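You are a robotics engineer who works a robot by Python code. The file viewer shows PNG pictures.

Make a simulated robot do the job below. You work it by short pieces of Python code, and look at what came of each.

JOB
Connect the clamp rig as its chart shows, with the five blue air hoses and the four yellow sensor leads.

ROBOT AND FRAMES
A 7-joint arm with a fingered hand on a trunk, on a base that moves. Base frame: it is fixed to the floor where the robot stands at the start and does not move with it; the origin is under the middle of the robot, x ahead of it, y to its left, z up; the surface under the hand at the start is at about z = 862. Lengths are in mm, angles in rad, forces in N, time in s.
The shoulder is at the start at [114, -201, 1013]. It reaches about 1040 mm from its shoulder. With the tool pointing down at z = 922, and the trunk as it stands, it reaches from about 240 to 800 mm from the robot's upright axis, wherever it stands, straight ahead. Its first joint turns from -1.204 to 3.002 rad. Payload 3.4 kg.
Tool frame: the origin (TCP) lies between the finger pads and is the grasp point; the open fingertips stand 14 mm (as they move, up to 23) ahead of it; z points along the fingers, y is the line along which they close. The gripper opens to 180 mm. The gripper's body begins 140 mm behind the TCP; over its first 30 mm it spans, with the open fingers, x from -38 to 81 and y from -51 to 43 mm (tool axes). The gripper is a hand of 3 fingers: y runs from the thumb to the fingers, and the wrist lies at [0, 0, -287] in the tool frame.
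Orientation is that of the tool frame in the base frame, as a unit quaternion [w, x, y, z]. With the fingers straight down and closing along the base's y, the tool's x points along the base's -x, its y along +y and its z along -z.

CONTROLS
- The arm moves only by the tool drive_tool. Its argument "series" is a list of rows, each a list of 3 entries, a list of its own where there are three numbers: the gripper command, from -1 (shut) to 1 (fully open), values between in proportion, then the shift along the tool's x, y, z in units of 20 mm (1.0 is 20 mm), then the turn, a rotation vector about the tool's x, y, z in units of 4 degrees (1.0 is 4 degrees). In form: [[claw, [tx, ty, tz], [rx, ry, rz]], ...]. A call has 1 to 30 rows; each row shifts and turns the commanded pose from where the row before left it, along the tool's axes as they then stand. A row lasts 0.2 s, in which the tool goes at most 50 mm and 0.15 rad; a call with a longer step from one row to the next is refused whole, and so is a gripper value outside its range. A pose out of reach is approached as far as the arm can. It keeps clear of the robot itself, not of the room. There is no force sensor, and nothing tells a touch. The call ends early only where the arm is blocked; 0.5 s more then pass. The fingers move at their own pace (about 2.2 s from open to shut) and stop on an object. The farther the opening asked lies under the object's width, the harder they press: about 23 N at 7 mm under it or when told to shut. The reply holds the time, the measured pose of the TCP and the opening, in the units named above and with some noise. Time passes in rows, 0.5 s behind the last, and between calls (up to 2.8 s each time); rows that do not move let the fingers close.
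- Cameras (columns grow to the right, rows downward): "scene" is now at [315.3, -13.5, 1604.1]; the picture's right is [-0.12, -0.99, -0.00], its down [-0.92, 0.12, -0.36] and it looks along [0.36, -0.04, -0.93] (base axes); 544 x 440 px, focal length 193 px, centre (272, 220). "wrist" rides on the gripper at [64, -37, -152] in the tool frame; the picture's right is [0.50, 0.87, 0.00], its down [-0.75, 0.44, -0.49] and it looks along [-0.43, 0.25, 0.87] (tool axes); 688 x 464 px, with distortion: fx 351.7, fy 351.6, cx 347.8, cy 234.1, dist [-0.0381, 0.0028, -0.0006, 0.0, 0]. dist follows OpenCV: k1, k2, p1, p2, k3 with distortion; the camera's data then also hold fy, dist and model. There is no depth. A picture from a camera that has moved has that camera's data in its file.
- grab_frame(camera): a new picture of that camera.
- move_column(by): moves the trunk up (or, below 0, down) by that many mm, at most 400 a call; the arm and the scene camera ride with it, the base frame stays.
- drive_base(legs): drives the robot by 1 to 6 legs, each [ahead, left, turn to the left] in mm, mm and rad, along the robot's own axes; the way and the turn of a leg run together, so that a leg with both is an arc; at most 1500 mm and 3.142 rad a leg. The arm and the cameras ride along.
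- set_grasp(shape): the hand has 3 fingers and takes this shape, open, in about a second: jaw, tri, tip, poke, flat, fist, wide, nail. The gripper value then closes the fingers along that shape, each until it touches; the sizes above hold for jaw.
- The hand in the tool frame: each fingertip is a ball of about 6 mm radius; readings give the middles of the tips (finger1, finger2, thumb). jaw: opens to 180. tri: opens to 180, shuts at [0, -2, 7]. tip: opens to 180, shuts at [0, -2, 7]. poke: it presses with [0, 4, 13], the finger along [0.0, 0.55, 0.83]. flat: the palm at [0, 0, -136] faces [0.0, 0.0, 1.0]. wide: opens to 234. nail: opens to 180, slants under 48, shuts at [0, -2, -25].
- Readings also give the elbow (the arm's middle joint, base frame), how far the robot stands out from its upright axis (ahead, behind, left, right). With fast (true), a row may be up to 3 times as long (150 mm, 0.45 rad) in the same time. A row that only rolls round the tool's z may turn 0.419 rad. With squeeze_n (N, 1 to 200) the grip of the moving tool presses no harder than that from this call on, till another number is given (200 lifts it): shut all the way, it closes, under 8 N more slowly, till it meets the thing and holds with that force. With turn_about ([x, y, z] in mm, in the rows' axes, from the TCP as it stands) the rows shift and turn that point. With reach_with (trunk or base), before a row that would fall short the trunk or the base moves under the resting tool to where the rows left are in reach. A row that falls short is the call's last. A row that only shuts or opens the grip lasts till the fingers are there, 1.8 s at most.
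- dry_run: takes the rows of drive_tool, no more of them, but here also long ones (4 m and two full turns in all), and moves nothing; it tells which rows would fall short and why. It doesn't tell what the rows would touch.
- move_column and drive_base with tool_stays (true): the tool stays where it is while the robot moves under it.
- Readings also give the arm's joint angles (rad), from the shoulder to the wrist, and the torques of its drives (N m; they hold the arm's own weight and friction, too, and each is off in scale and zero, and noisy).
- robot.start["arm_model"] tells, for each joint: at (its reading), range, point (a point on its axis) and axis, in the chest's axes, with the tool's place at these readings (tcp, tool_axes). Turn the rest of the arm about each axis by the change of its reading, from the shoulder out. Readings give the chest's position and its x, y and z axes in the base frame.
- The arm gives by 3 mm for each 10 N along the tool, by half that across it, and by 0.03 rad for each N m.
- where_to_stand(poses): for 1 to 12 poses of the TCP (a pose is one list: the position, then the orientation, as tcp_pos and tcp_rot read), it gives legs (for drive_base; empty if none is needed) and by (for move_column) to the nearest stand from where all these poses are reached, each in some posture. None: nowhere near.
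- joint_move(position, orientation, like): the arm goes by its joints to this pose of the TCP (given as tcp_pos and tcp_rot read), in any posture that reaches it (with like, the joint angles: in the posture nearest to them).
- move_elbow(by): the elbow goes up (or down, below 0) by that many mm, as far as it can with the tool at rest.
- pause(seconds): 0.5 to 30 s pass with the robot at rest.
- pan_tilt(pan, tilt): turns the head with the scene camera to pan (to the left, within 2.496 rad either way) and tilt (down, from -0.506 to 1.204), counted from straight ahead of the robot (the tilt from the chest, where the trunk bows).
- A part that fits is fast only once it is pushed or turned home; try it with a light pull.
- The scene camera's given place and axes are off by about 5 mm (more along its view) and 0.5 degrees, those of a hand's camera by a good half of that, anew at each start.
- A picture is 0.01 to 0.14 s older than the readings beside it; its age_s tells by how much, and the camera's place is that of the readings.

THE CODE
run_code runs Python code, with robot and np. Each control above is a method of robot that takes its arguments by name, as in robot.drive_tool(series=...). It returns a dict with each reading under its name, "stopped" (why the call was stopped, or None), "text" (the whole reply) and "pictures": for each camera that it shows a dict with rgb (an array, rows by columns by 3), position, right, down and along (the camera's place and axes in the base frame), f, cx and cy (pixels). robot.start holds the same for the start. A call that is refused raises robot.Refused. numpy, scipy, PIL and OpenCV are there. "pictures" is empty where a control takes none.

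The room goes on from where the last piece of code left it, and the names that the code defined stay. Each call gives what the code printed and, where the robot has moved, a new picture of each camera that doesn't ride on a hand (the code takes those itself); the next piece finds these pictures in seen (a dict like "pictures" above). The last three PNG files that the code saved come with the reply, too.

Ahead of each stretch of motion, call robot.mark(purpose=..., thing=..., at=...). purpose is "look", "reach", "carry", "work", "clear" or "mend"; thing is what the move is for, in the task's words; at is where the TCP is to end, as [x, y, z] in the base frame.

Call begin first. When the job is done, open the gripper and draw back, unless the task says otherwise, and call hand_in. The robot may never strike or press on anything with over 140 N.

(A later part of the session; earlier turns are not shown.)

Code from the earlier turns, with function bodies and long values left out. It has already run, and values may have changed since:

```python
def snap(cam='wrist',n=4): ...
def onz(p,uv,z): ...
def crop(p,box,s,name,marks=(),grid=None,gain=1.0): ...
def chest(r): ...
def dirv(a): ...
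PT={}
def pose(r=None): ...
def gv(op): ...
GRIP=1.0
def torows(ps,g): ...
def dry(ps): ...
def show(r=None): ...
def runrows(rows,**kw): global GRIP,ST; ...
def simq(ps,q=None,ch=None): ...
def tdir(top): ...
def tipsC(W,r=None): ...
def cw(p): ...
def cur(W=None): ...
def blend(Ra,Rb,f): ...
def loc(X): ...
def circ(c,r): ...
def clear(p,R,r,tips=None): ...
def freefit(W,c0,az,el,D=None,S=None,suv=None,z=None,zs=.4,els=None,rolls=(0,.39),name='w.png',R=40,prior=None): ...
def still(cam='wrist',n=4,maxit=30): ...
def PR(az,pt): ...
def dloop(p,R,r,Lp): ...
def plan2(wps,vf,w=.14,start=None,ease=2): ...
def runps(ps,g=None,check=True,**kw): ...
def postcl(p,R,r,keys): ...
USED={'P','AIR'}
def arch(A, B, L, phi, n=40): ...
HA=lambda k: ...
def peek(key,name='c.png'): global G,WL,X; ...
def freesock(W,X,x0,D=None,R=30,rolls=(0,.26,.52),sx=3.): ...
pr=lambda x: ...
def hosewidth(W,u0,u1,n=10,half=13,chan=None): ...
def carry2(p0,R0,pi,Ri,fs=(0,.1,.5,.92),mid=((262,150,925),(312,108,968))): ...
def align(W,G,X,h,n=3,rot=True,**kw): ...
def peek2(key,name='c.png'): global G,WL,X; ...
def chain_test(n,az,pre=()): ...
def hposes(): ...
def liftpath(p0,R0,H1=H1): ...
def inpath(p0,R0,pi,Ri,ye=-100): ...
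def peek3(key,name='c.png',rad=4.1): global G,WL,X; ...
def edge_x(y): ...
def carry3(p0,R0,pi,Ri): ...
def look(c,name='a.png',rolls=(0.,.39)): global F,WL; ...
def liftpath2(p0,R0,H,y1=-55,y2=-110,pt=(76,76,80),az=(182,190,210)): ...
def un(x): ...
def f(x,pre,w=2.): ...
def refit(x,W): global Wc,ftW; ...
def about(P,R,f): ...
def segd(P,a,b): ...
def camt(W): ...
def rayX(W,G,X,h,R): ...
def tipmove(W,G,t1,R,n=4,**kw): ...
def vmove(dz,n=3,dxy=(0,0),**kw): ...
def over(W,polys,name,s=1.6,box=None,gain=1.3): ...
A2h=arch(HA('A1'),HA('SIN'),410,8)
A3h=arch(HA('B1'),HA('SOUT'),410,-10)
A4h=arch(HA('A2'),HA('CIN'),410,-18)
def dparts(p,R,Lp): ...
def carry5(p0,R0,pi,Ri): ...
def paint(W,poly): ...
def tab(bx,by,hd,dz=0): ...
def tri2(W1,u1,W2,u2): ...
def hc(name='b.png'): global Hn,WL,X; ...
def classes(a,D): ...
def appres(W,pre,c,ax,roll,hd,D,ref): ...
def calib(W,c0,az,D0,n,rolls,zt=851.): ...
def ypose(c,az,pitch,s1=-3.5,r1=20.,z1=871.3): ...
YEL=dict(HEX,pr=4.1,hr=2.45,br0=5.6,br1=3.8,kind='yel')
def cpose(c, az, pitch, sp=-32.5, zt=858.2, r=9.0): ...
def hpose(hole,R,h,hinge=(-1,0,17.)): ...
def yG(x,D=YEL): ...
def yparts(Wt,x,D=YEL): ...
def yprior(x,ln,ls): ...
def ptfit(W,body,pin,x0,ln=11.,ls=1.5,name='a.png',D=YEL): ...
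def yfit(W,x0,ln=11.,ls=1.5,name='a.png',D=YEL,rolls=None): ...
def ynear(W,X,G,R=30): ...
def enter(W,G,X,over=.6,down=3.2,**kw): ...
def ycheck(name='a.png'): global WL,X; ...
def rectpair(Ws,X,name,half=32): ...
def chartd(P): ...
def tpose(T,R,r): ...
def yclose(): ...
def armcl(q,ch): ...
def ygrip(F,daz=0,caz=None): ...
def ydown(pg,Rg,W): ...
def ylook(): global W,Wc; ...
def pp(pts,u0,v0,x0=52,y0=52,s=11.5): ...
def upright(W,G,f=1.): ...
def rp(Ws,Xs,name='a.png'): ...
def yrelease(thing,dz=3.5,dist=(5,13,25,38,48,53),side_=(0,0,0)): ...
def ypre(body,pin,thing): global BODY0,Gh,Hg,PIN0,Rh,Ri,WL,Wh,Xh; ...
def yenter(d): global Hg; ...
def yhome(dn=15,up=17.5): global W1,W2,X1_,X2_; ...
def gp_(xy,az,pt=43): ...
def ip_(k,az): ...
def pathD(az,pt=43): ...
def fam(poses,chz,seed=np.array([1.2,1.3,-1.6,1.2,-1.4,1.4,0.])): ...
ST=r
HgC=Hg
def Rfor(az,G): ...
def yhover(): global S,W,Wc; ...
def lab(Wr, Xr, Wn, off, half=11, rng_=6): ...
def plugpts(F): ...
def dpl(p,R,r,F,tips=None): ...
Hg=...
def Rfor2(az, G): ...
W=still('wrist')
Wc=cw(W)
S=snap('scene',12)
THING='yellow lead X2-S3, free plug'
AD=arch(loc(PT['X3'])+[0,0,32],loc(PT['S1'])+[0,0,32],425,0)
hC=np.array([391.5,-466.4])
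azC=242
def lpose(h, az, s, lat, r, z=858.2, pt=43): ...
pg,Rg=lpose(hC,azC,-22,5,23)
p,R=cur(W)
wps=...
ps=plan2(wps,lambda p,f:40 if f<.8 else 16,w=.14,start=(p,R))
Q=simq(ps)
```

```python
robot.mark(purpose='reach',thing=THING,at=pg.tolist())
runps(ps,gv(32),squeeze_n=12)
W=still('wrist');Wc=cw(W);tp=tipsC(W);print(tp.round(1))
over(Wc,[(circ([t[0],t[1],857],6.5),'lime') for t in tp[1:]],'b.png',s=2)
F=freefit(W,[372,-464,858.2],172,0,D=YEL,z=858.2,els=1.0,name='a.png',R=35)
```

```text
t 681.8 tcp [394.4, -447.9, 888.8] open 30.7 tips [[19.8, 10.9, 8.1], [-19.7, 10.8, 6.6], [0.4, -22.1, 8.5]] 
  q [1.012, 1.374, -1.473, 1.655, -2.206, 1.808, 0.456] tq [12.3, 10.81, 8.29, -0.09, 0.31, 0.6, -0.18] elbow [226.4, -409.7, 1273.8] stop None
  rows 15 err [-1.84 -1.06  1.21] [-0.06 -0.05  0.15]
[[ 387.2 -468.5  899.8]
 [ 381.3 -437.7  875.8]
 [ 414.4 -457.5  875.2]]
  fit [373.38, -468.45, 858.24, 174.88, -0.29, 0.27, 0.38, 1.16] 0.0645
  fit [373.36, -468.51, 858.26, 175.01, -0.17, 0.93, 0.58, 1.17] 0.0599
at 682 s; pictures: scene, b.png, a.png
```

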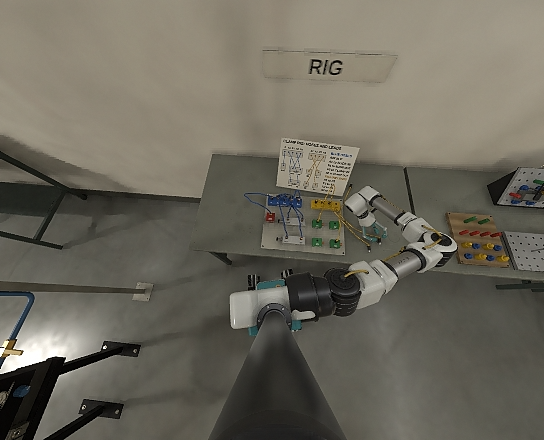

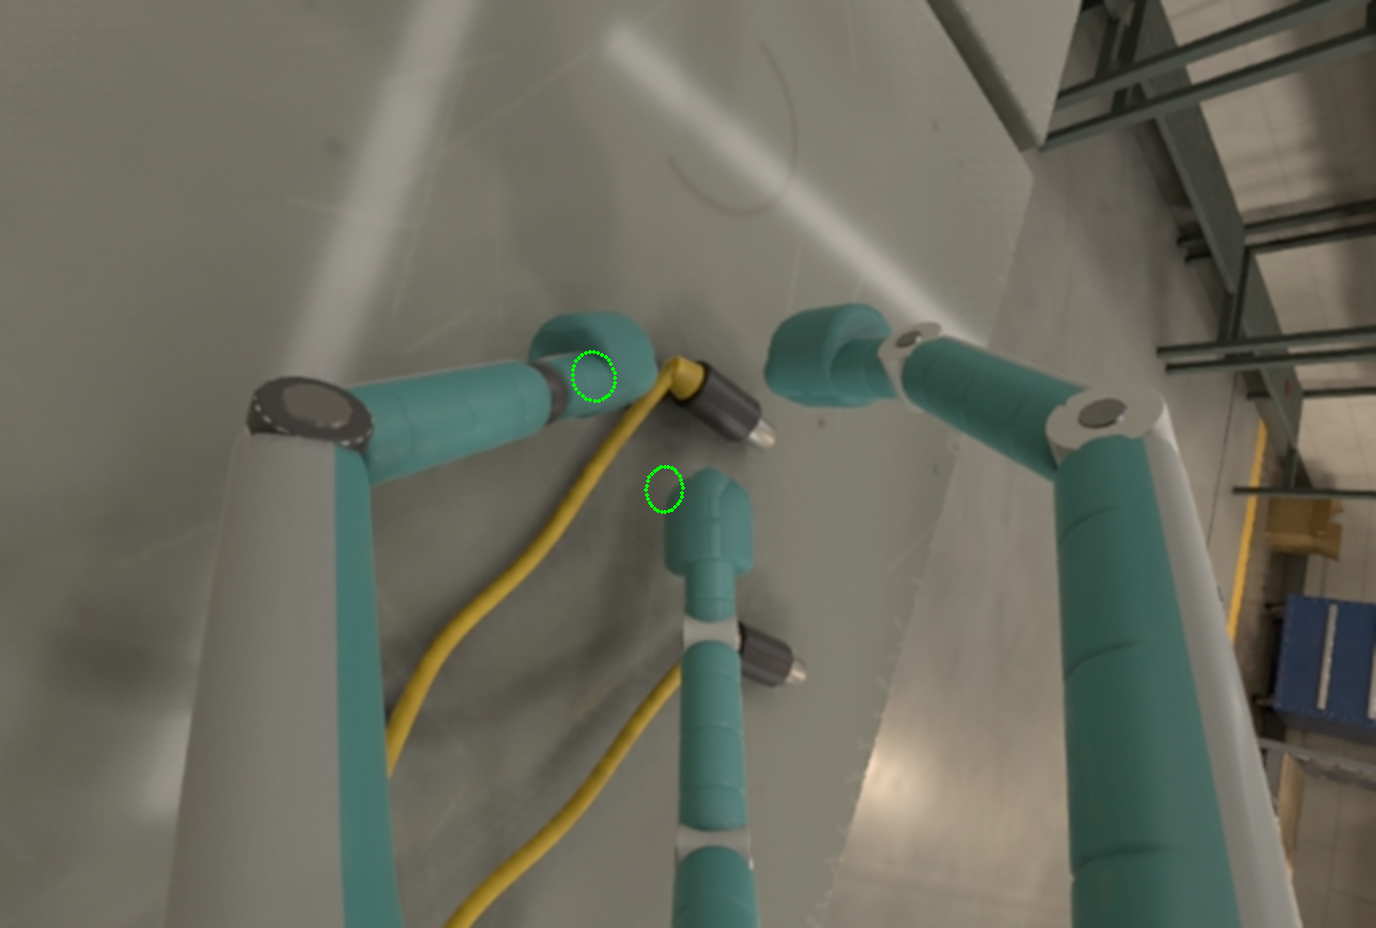

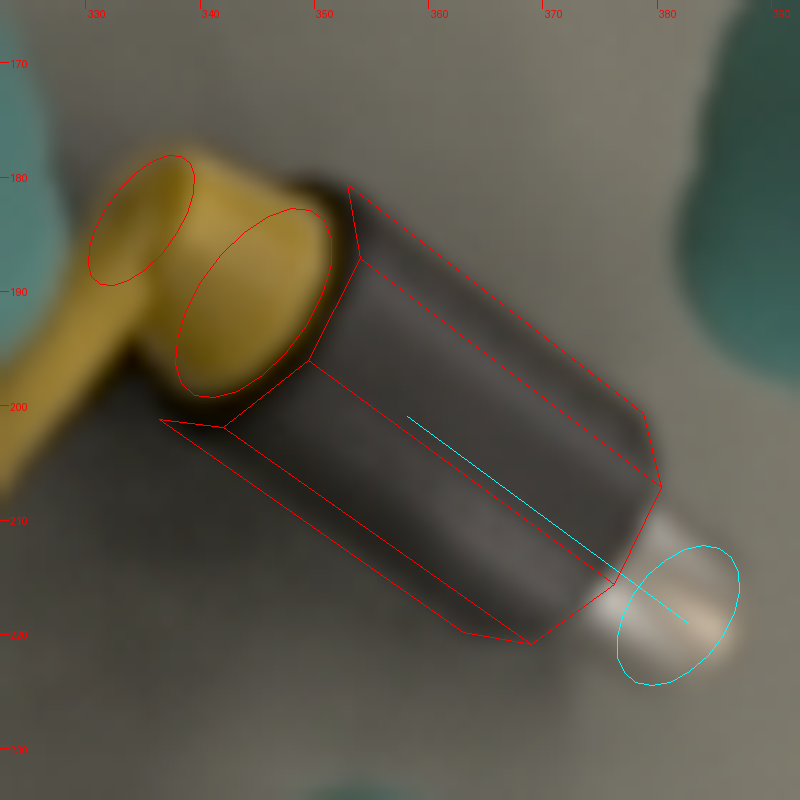

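```python
hC=(F['c']-19.9*F['ax'])[:2];cab=np.array([onz(Wc,uv,z) for uv,z in[((320,206),857.5),((295,237),856.5),((270,273),855.5),((215,332),855)]]);print(hC,cab.round(1),[np.degrees(np.arctan2(*(hC-c_[:2])[::-1])).round(0) for c_ in cab])
azC=244;p,R=cur(W)
kk=[(-20,6,22,870),(-15,6.5,22,862),(-9,7,22,859),(0,7,22,858.5),(10,6.5,22,858.5),(20,5,21,858.5),(29,3,19,858.5),(36,1.5,18.5,858.5),(39,1,18.5,858.5)]
ps=[(p,R)]+[lpose(hC,azC,s,l,r,z) for s,l,r,z in kk]
robot.mark(purpose='work',thing='yellow lead X2-S3, straighten its free plug',at=ps[-1][0].tolist())
runps(ps,[gv(32)]*5+[gv(27)]+[gv(24)]*3,squeeze_n=12)
W=still('wrist');Wc=cw(W);tp=tipsC(W);print(tp.round(1))
over(Wc,[],'b.png',s=2)
```

```text
[ 393.19 -470.24] [[ 397.3 -454.5  857.5]
 [ 405.3 -432.9  856.5]
 [ 411.7 -410.8  855.5]
 [ 428.3 -376.7  855. ]] [np.float64(-105.0), np.float64(-108.0), np.float64(-107.0), np.float64(-111.0)]
t 684.1 tcp [373.6, -504.5, 870.4] open 24.1 tips [[16.4, 8.8, 6.8], [-17.3, 10.2, 8.2], [0.0, -18.9, 8.1]] 
  q [0.955, 1.449, -1.491, 1.609, -2.239, 1.662, 0.377] tq [9.91, 12.59, 7.49, -0.46, 0.15, 0.41, -0.07] elbow [198.2, -417.9, 1282.2] stop None
  rows 9 err [-1.17  1.22  0.16] [-0.03  0.06 -0.13]
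[[ 367.4 -521.7  878.1]
 [ 359.4 -497.3  856.3]
 [ 389.6 -512.4  856.7]]
at 684 s; pictures: scene, b.png
```

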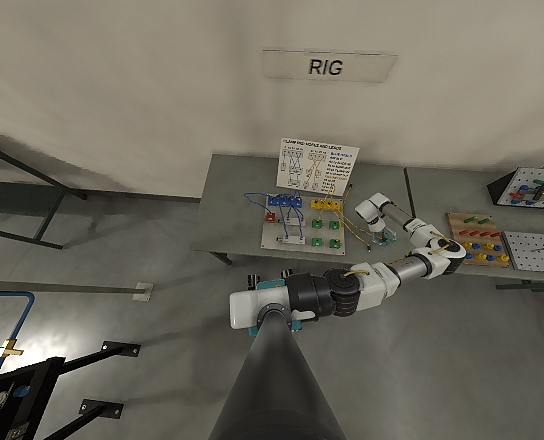

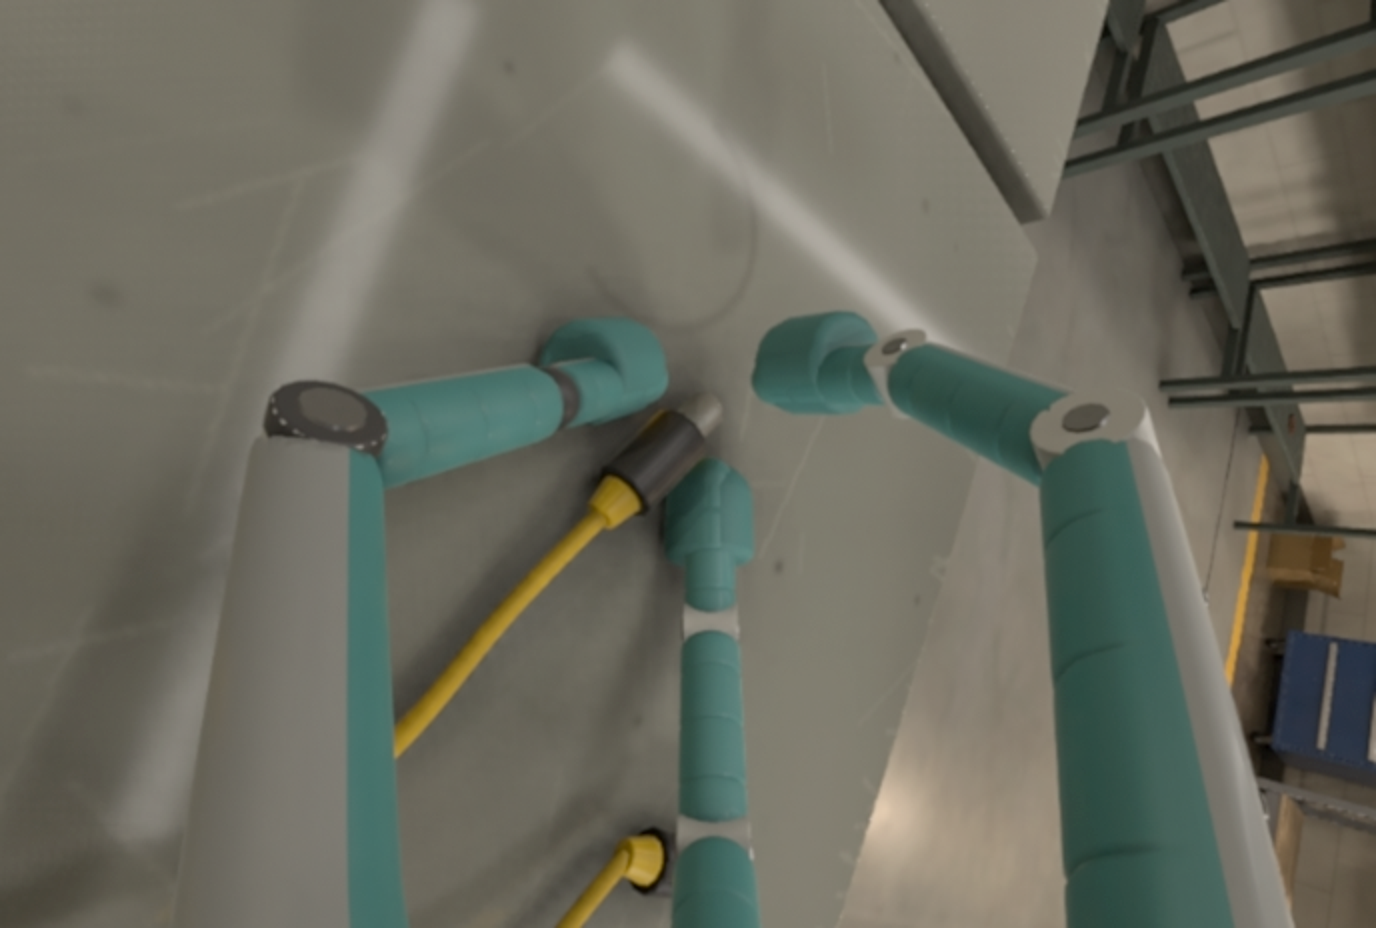

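```python
F=freefit(W,onz(Wc,(328,229),858.2),244,0,D=YEL,z=858.2,els=1.0,name='a.png',R=40)
hg=F['c']-19.9*F['ax'];c2=onz(Wc,(260,300),856.5);caz=np.degrees(np.arctan2(*(hg-c2)[1::-1]))%360;print(hg,caz)
pg,Rg=ygrip(F,(caz-F['az'])/2,caz);p,R=cur(W);e=pg+[0,0,1.3];print(pg,p)
lat=np.r_[dirv(F['az']-90),0]
ps=[(p,R)]+[(p+(e-p)*f_+[0,0,dz_],blend(R,Rg,f_)) for f_,dz_ in((.1,1.2),(.3,2),(.55,2.2),(.78,1.8),(.94,.6),(1,0),(1,0))]
robot.mark(purpose='reach',thing=THING,at=pg.tolist())
runps(ps,[gv(24)]*5+[gv(15)]*2,squeeze_n=12)
W=still('wrist');Wc=cw(W);print(tipsC(W).round(1))
crop(W,(290,140,430,260),7,None,gain=1.5,grid=10,marks=[(357,200)]).save('b.png')
```

```text
fit [379.61, -494.33, 858.26, 242.99, -0.66, -0.07, -0.36, 0.08] 0.0456
  fit [379.5, -494.29, 858.22, 242.6, -0.63, 0.28, -0.35, 0.09] 0.0496
[ 388.65 -476.6   858.49] 246.25551102698807
[ 393.79 -465.05  866.37] [ 374.36 -505.27  869.56]
t 686.1 tcp [394.2, -463.2, 867.7] open 10.4 tips [[6.6, 4.8, 6.0], [-6.5, 3.9, 6.1], [0.0, -10.4, 6.8]] 
  q [1.03, 1.379, -1.548, 1.634, -2.231, 1.726, 0.429] tq [12.02, 10.66, 8.21, 0.06, 0.29, 0.71, -0.1] elbow [222.4, -409.9, 1272.5] stop None
  rows 7 err [0.41 1.85 0.03] [0.04 0.16 0.17]
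[[ 389.1 -473.6  869.8]
 [ 387.3 -463.9  861.1]
 [ 401.7 -470.1  859.5]]
at 686 s; pictures: scene, a.png, b.png
```

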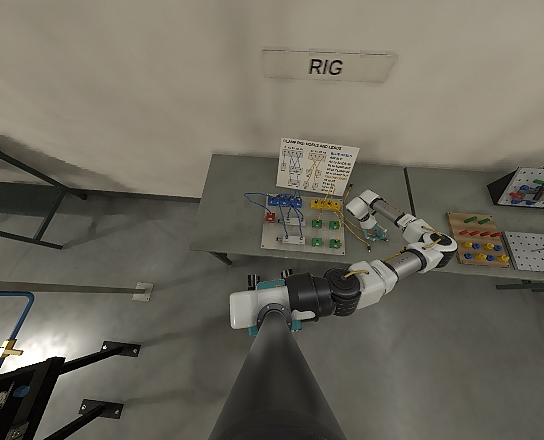

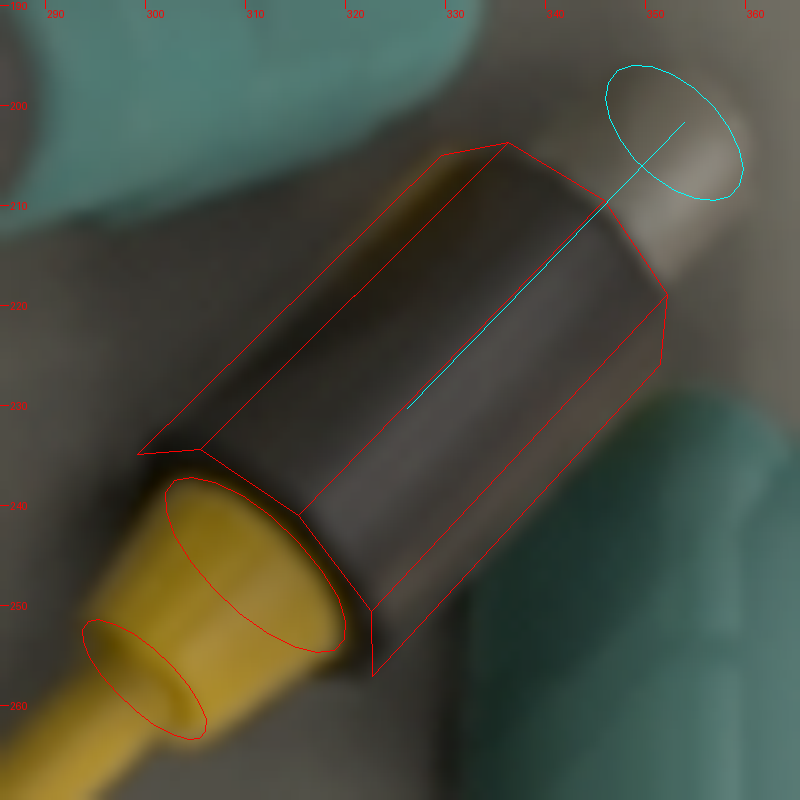

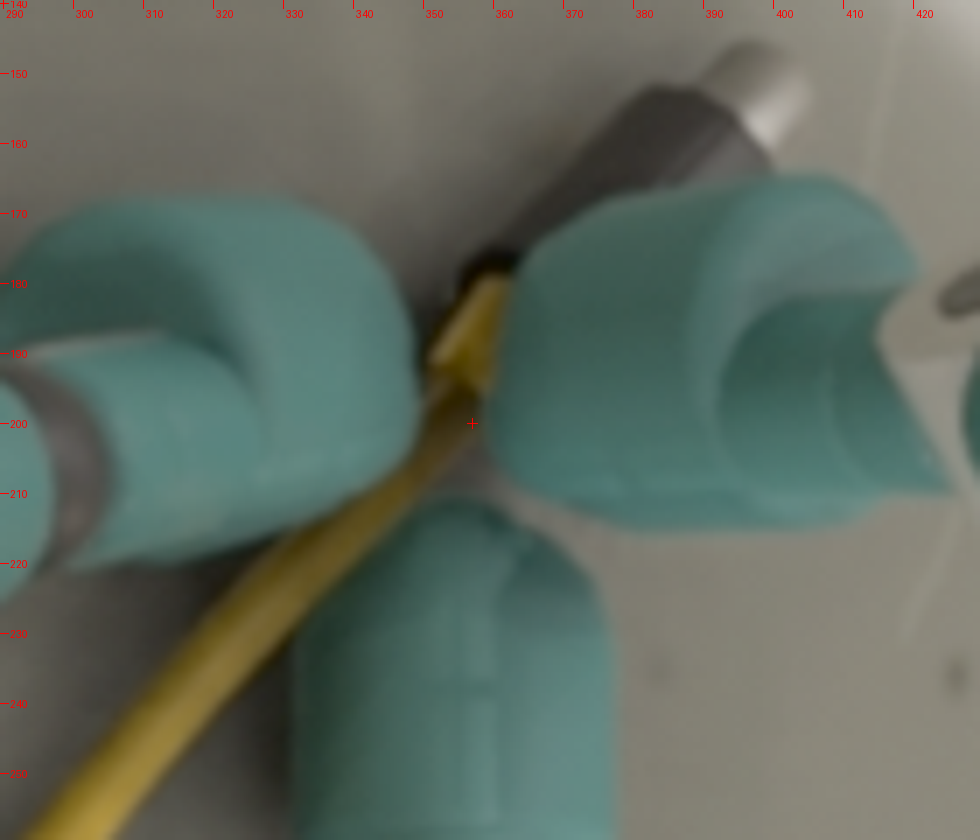

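```python
p,R=pose()
runrows(torows([(p,R),(p+[0,0,-1.2],R),(p+[0,0,-2.2],R),(p+[0,0,-2.2],R)],[GRIP,gv(3.5),gv(3.5)]),squeeze_n=12);show()
robot.mark(purpose='carry',thing='yellow lead X2-S3, plug to S3',at=(loc(PT['S3'])+[-6,-6,55]).tolist())
vmove(16,3,dxy=(1,3))
HgD=Hg;Hg=HgC
ylook()
```

```text
t 687.5 tcp [393.4, -464.2, 865.4] open 0.0 tips [[6.7, 4.1, 8.4], [-5.7, 5.5, 9.1], [-0.3, -6.5, 8.7]] 
  q [1.028, 1.375, -1.55, 1.628, -2.232, 1.723, 0.429] tq [11.74, 10.51, 7.77, -0.18, 0.3, 0.56, -0.12] elbow [225.4, -409.7, 1271.5] stop None
t 688.8 tcp [395.7, -461.6, 881.9] open 0.0 tips [[3.9, 1.9, 7.2], [-5.0, 5.3, 8.1], [0.0, -6.2, 8.2]] 
  q [1.045, 1.393, -1.532, 1.66, -2.227, 1.758, 0.419] tq [12.65, 10.13, 8.33, -0.28, 0.24, 0.82, -0.15] elbow [222.2, -409.7, 1276.5] stop None
[[ 391.8 -469.8  878.8]
 [ 386.6 -463.5  873.8]
 [ 398.2 -468.   872.7]]
at 692 s; pictures: scene, a.png
```

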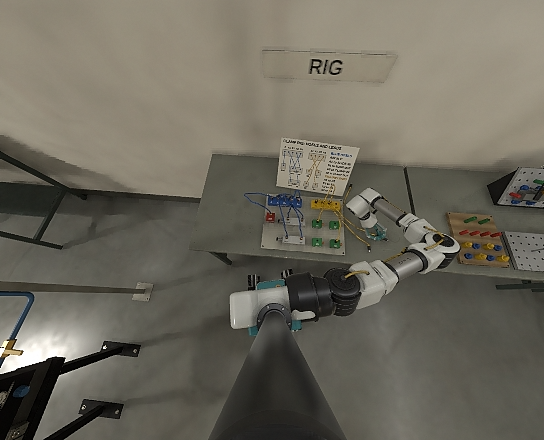

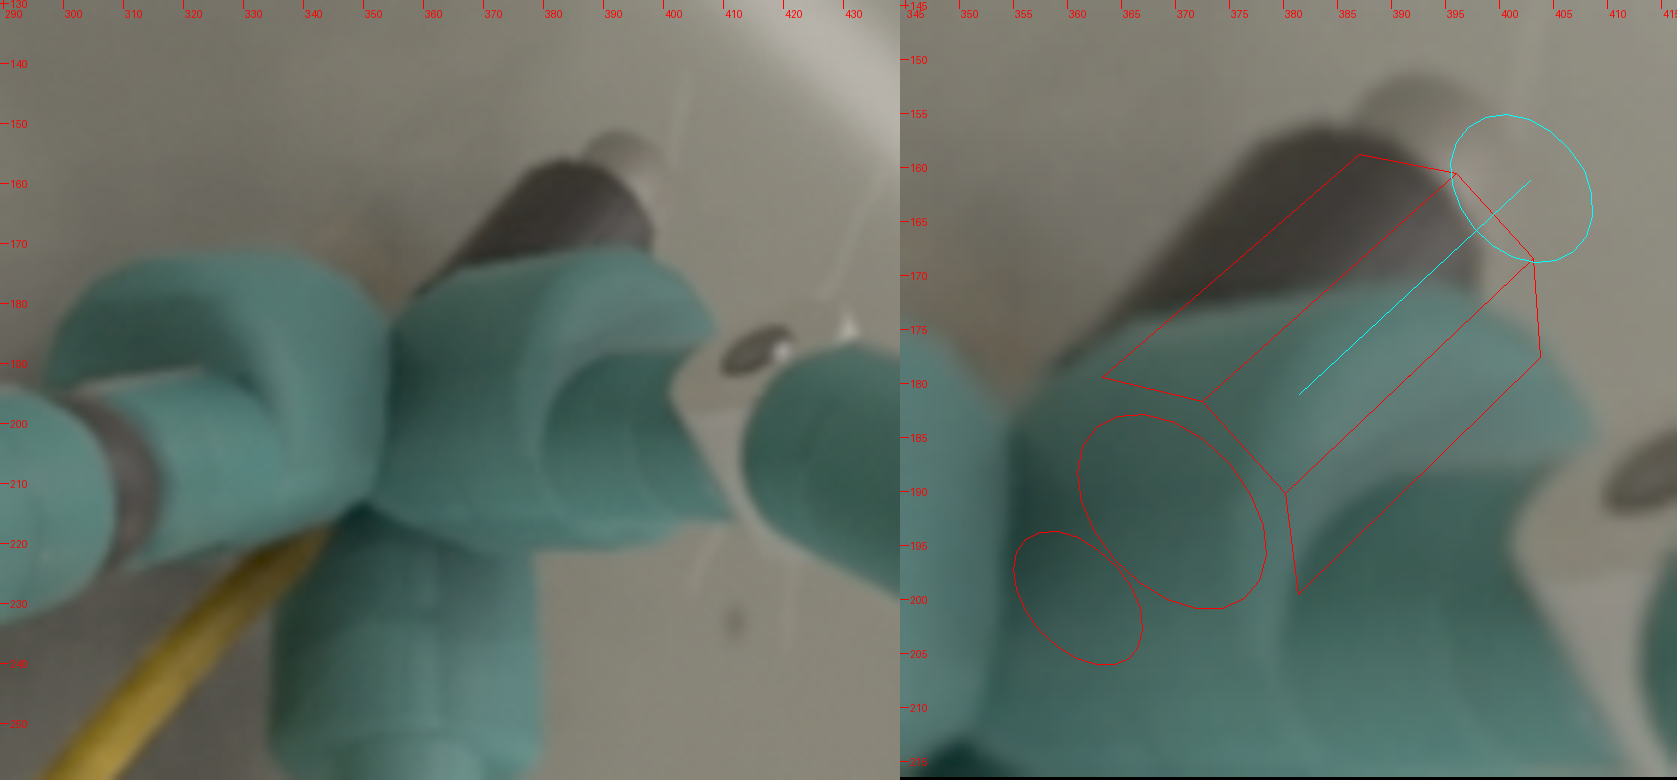

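```python
key='S3';hole=loc(PT[key]);Gm=yG(np.array([2.3,2.8,14.8,.64,.38,0]));Hg=Gm
p,R=cur(W)
LA=np.array([[356,-208,926],[365,-212,950],[390,-218,962],[440,-228,955],[520,-252,915],[590,-280,866],[715,-349,858.]])
for az in(230,245):
    Ri=Rfor2(az,Gm);ph=hole+[0,0,20]-Ri@Gm['tip']
    wps=[(p+[2,6,45],blend(R,Ri,.08)),(np.array([390,-400,1010.]),blend(R,Ri,.4)),(np.array([372,-285,1062.]),blend(R,Ri,.85)),(np.array([364,-160,1050.]),Ri),(ph+[0,-4,35],Ri),(ph,Ri)]
    ps=plan2(wps,lambda p,f:20 if f<.1 else(36 if f<.8 else 18),w=.12,start=(p,R));Q=simq(ps)
    print(az,len(ps),Ri[:,2],dry(ps))
    for (a,Ra),(q,e,el_) in list(zip(ps,Q))[::3]+[(ps[-1],Q[-1])]: print('  ',a.round(0),q.round(2),round(e,1),clear(a,Ra,7),el_.round(0),(a+Ra@Gm['tip']).round(0),dloop(a,Ra,7,AD),dloop(a,Ra,7,LA))
    pe=ph-[0,0,35];print([dloop(pe,Ri,7,L) for L in(A2h,A3h,A4h,AD,LA)],postcl(pe,Ri,7,USED),simq([ps[-1],(pe,Ri)],q=Q[-1][0])[-1][0].round(2))
```

```text
230 22 [ 0.38  0.46 -0.8 ] every row is in reach
fingertips at the last pose, as now bent (base frame): [[363.0, -111.0, 964.0], [362.0, -104.0, 967.0], [371.0, -110.0, 967.0]]
   [ 395. -462.  881.] [ 1.06  1.38 -1.56  1.63 -2.22  1.74  0.41] 0.0 {'table': 16.2} [ 223. -415. 1275.] [ 370. -512.  869.] 48.0 68.0
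   [ 396. -453.  919.] [ 1.15  1.5  -1.54  1.73 -2.13  1.72  0.37] 0.0 {} [ 189. -428. 1301.] [ 371. -501.  900.] 75.0 110.0
   [ 392. -414.  986.] [ 1.2   1.73 -1.39  1.87 -1.85  1.61  0.29] 0.0 {} [ 108. -442. 1342.] [ 370. -453.  950.] 181.0 140.0
   [ 384. -359. 1028.] [ 1.22  1.95 -1.36  1.96 -1.54  1.38  0.21] 0.0 {} [  31. -436. 1371.] [ 368. -385.  978.] 210.0 135.0
   [ 374. -289. 1053.] [ 1.31  2.14 -1.49  2.08 -1.26  1.13  0.1 ] 0.0 {} [ -41. -418. 1375.] [ 368. -298.  996.] 182.0 98.0
   [ 366. -184. 1050.] [ 1.37  2.21 -1.69  2.29 -1.19  0.85  0.13] 0.0 {} [ -73. -406. 1363.] [ 367. -181.  992.] 109.0 79.0
   [ 363. -123. 1005.] [ 1.27  2.11 -1.8   2.38 -1.37  0.58  0.28] 0.0 {} [ -33. -421. 1369.] [ 365. -117.  947.] 81.0 74.0
   [ 362. -113.  970.] [ 1.15  2.02 -1.82  2.36 -1.45  0.43  0.33] 0.0 {} [   2. -430. 1376.] [ 365. -108.  913.] 76.0 62.0
   [ 362. -113.  970.] [ 1.15  2.02 -1.82  2.36 -1.45  0.43  0.33] 0.0 {} [   2. -430. 1376.] [ 365. -108.  913.] 76.0 62.0
[77.0, 156.0, 128.0, 77.0, 50.0] {} [ 1.06  1.94 -1.85  2.31 -1.49  0.31  0.34]
245 22 [ 0.25  0.54 -0.8 ] every row is in reach
fingertips at the last pose, as now bent (base frame): [[364.0, -112.0, 963.0], [361.0, -105.0, 966.0], [372.0, -109.0, 966.0]]
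   [ 395. -462.  881.] [ 1.06  1.38 -1.56  1.63 -2.22  1.74  0.41] 0.0 {'table': 16.2} [ 223. -415. 1275.] [ 370. -512.  869.] 48.0 68.0
   [ 396. -453.  919.] [ 1.15  1.5  -1.54  1.73 -2.13  1.72  0.34] 0.0 {} [ 189. -428. 1301.] [ 371. -501.  900.] 75.0 110.0
   [ 392. -414.  986.] [ 1.21  1.73 -1.39  1.86 -1.84  1.61  0.19] 0.0 {} [ 109. -442. 1341.] [ 371. -454.  950.] 182.0 144.0
   [ 384. -359. 1028.] [ 1.21  1.92 -1.35  1.92 -1.5   1.42  0.04] 0.0 {} [  40. -438. 1368.] [ 370. -385.  978.] 203.0 137.0
   [ 374. -288. 1053.] [ 1.28  2.08 -1.47  2.   -1.18  1.21 -0.14] 0.0 {} [ -18. -425. 1375.] [ 368. -297.  997.] 175.0 99.0
   [ 366. -184. 1050.] [ 1.33  2.12 -1.65  2.19 -1.06  0.96 -0.17] 0.0 {} [ -39. -419. 1366.] [ 366. -180.  992.] 108.0 79.0
   [ 364. -123. 1005.] [ 1.25  2.03 -1.77  2.28 -1.14  0.71 -0.11] 0.0 {} [  -5. -430. 1365.] [ 365. -117.  947.] 74.0 67.0
   [ 364. -114.  970.] [ 1.16  1.96 -1.81  2.26 -1.16  0.58 -0.14] 0.0 {} [  22. -435. 1367.] [ 365. -108.  913.] 68.0 48.0
   [ 364. -114.  970.] [ 1.16  1.96 -1.81  2.26 -1.16  0.58 -0.14] 0.0 {} [  22. -435. 1367.] [ 365. -108.  913.] 68.0 48.0
[78.0, 158.0, 125.0, 68.0, 31.0] {} [ 1.09  1.9  -1.86  2.21 -1.13  0.47 -0.21]
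at 692 s; pictures: scene
```

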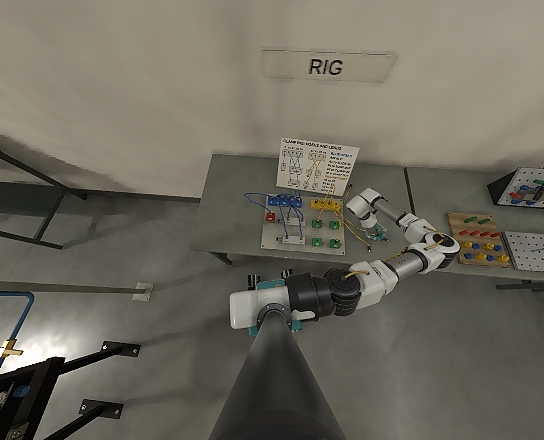

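```python
Ri=Rfor2(237,Gm);ph=hole+[0,0,20]-Ri@Gm['tip']
wps=[(p+[2,6,45],blend(R,Ri,.08)),(np.array([390,-400,1010.]),blend(R,Ri,.4)),(np.array([372,-285,1062.]),blend(R,Ri,.85)),(np.array([364,-160,1050.]),Ri),(ph+[0,-4,35],Ri),(ph,Ri)]
ps=plan2(wps,lambda p,f:20 if f<.1 else(36 if f<.8 else 18),w=.12,start=(p,R))
runps(ps,[GRIP]*3+[-1]*(len(ps)-4),squeeze_n=12)
yhover()
```

```text
t 697.2 tcp [363.8, -113.1, 972.6] open 0.0 tips [[1.7, 2.2, 7.7], [-5.6, 4.6, 7.3], [0.0, -4.5, 8.2]] 
  q [1.466, 2.051, -1.993, 2.33, -1.396, 0.656, 0.176] tq [-0.75, 2.02, 7.03, 1.74, 0.76, -0.22, -0.1] elbow [-18.5, -423.0, 1325.3] stop None
  rows 21 err [0.86 0.68 2.11] [ 0.4   0.12 -0.24]
at 698 s; pictures: scene, b.png, s.png, a.png
```

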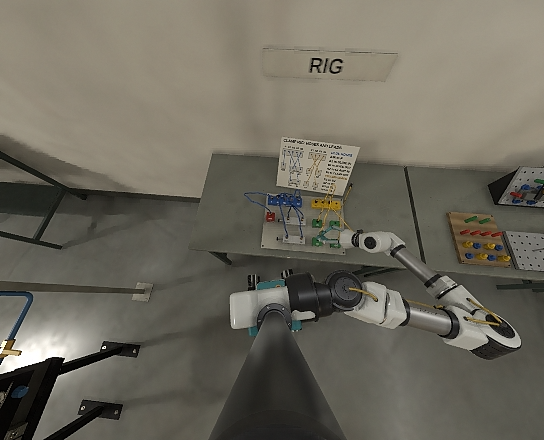

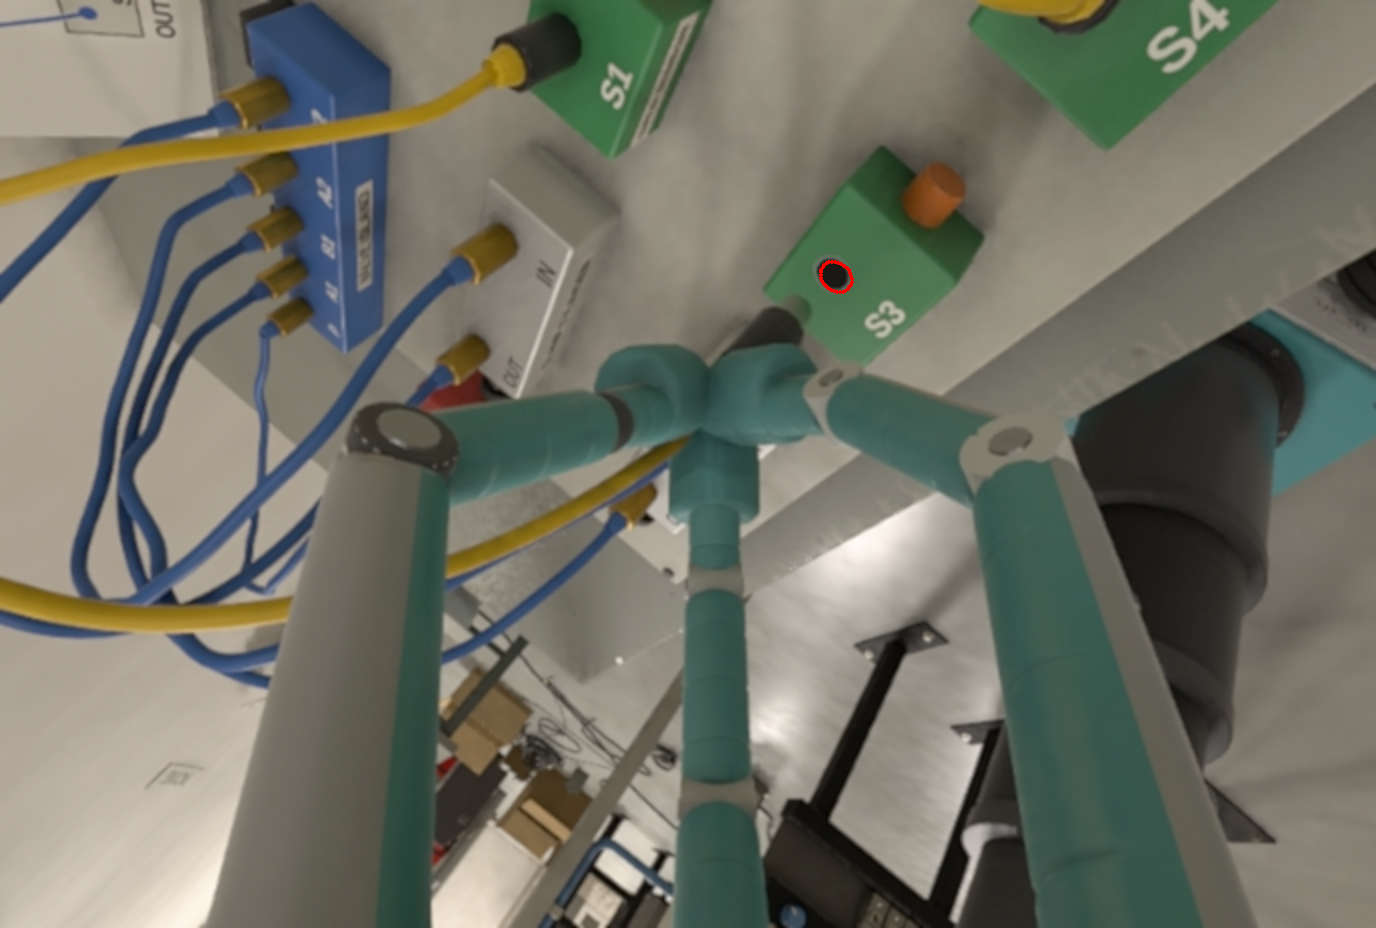

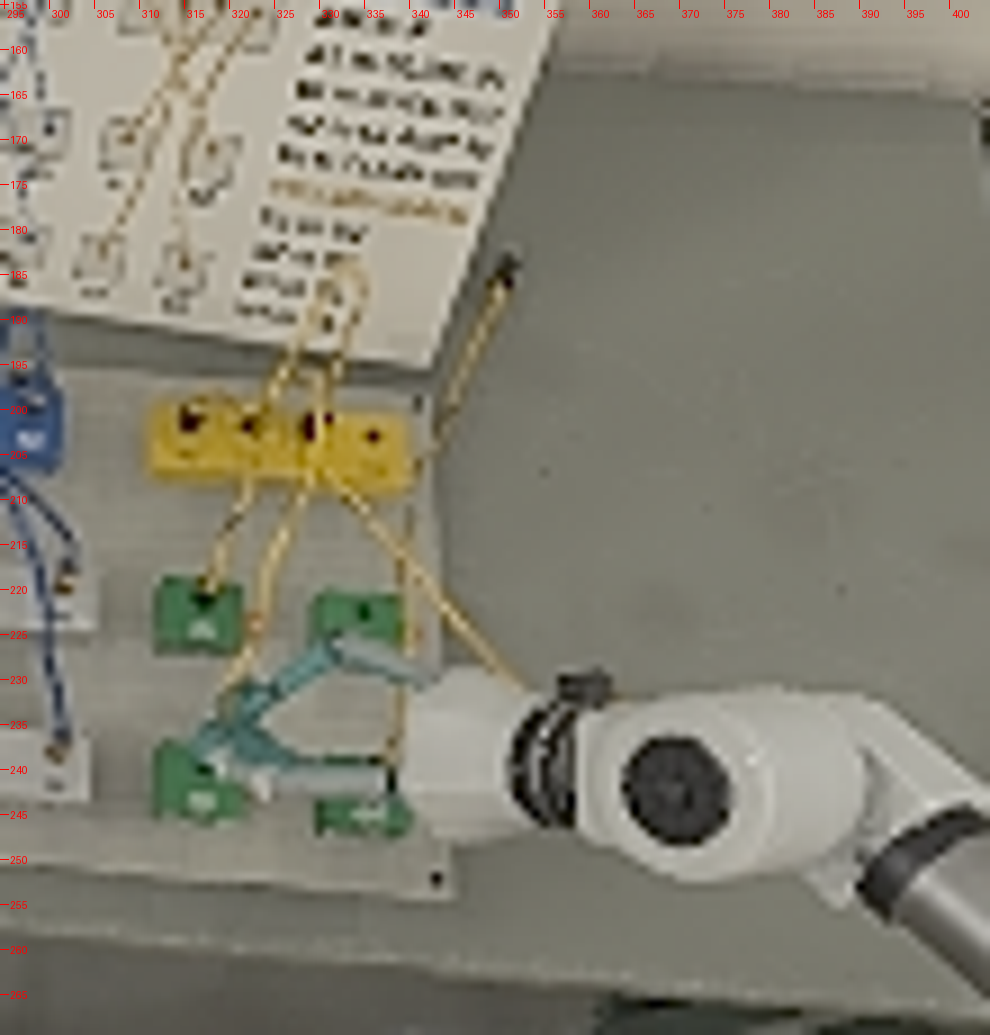

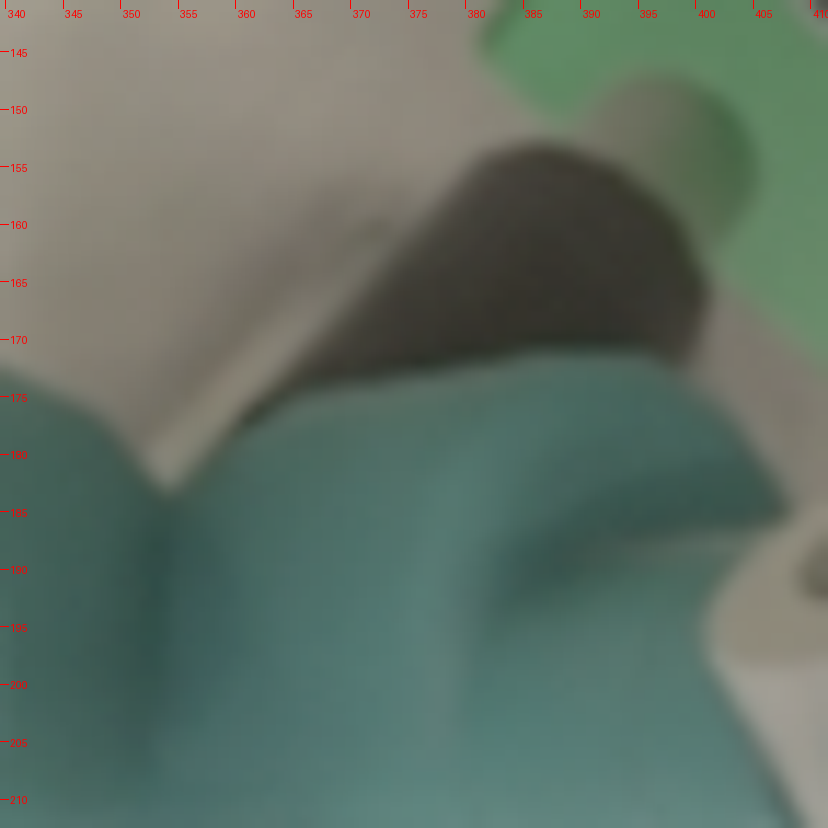

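```python
ypre([(250,402),(300,352),(355,295),(415,228),(470,165),(500,147),(540,139),(590,149),(640,175),(682,220),(708,280),(700,335)],[(585,110),(620,82),(660,70),(705,80),(740,110),(758,150),(755,195),(732,232)],'yellow lead X2-S3, push the plug into S3')
```

```text
[ 366.57 -108.18  893.23] 5.03307495935389 36 [ 1.34 -0.19  0.  ]
fit [ 2.66  2.55 15.19  0.74  0.38 -0.03] 3.49 axis [0.57 0.3  0.77] base axis [ 0.   -0.06 -1.  ] tip [ 367.98 -108.52  913.84]
[ 0.33  0.55 -0.77]
t 698.7 tcp [362.0, -123.1, 960.0] open 0.0 tips [[1.8, 2.2, 5.7], [-5.6, 4.6, 7.3], [0.0, -4.5, 8.2]] 
  q [1.496, 2.072, -2.093, 2.265, -1.265, 0.632, -0.014] tq [-0.71, 2.28, 7.07, 2.22, 0.88, -0.12, -0.17] elbow [-28.0, -420.6, 1320.0] stop None
track [-0.75  0.25  0.  ] F [0. 0. 0.]
tip-hole [-0.67 -8.79  8.75] axis [-0.   -0.01 -1.  ]
at 699 s; pictures: scene, b.png, a.png
```

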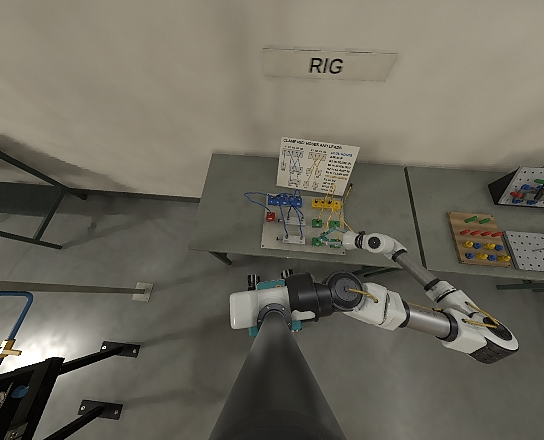

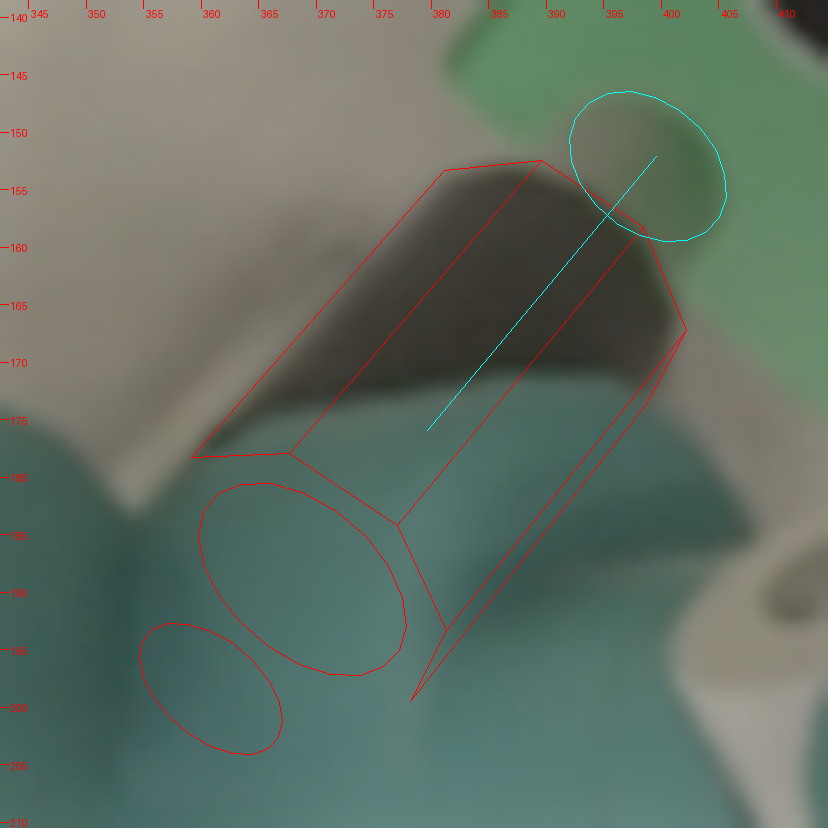

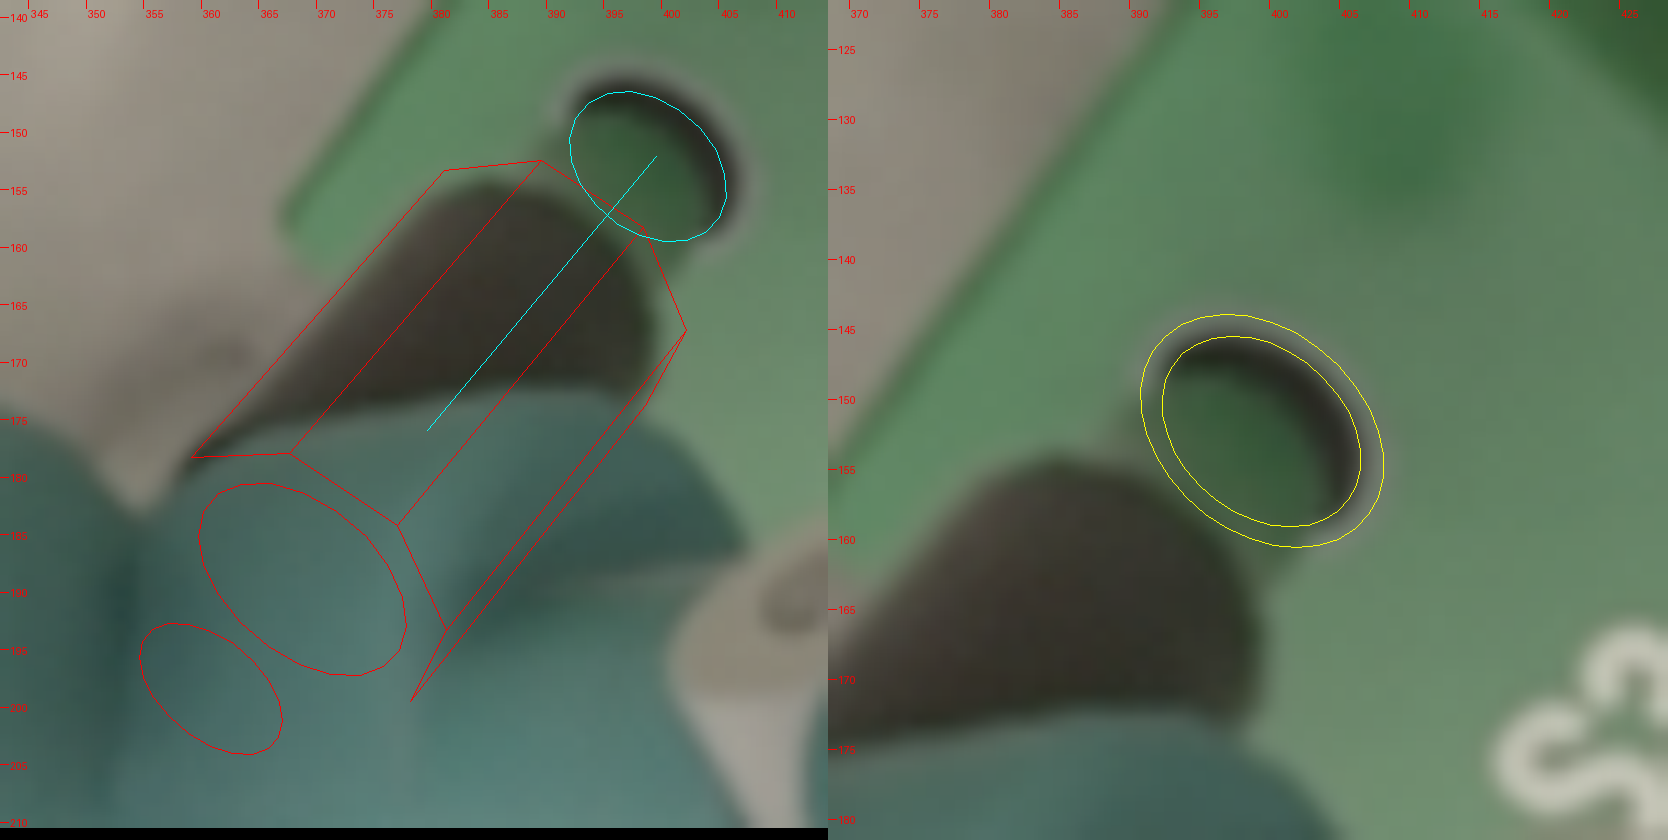

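```python
yenter(np.array([-1.5,1.5]))
```

```text
fit [ 1.72  2.32 15.18  0.73  0.38  0.75] 3.59 axis [0.56 0.3  0.77] base axis [-0.  0. -1.] tip [ 365.35 -115.6   902.58]
t 700.0 tcp [360.5, -114.7, 948.1] open 0.0 tips [[1.8, 2.2, 5.7], [-5.6, 4.6, 7.3], [0.0, -4.5, 8.2]] 
  q [1.489, 2.04, -2.129, 2.264, -1.29, 0.579, -0.002] tq [-1.68, 1.62, 5.37, 1.11, 0.19, 0.3, -0.16] elbow [-18.1, -422.9, 1316.1] stop None
track [0.  0.5 0. ] F [-0.93 -1.5   6.6 ]
tip-hole [-0.74 -0.36 -1.55] axis [ 0.  0. -1.]
at 700 s; pictures: scene, b.png, a.png
```

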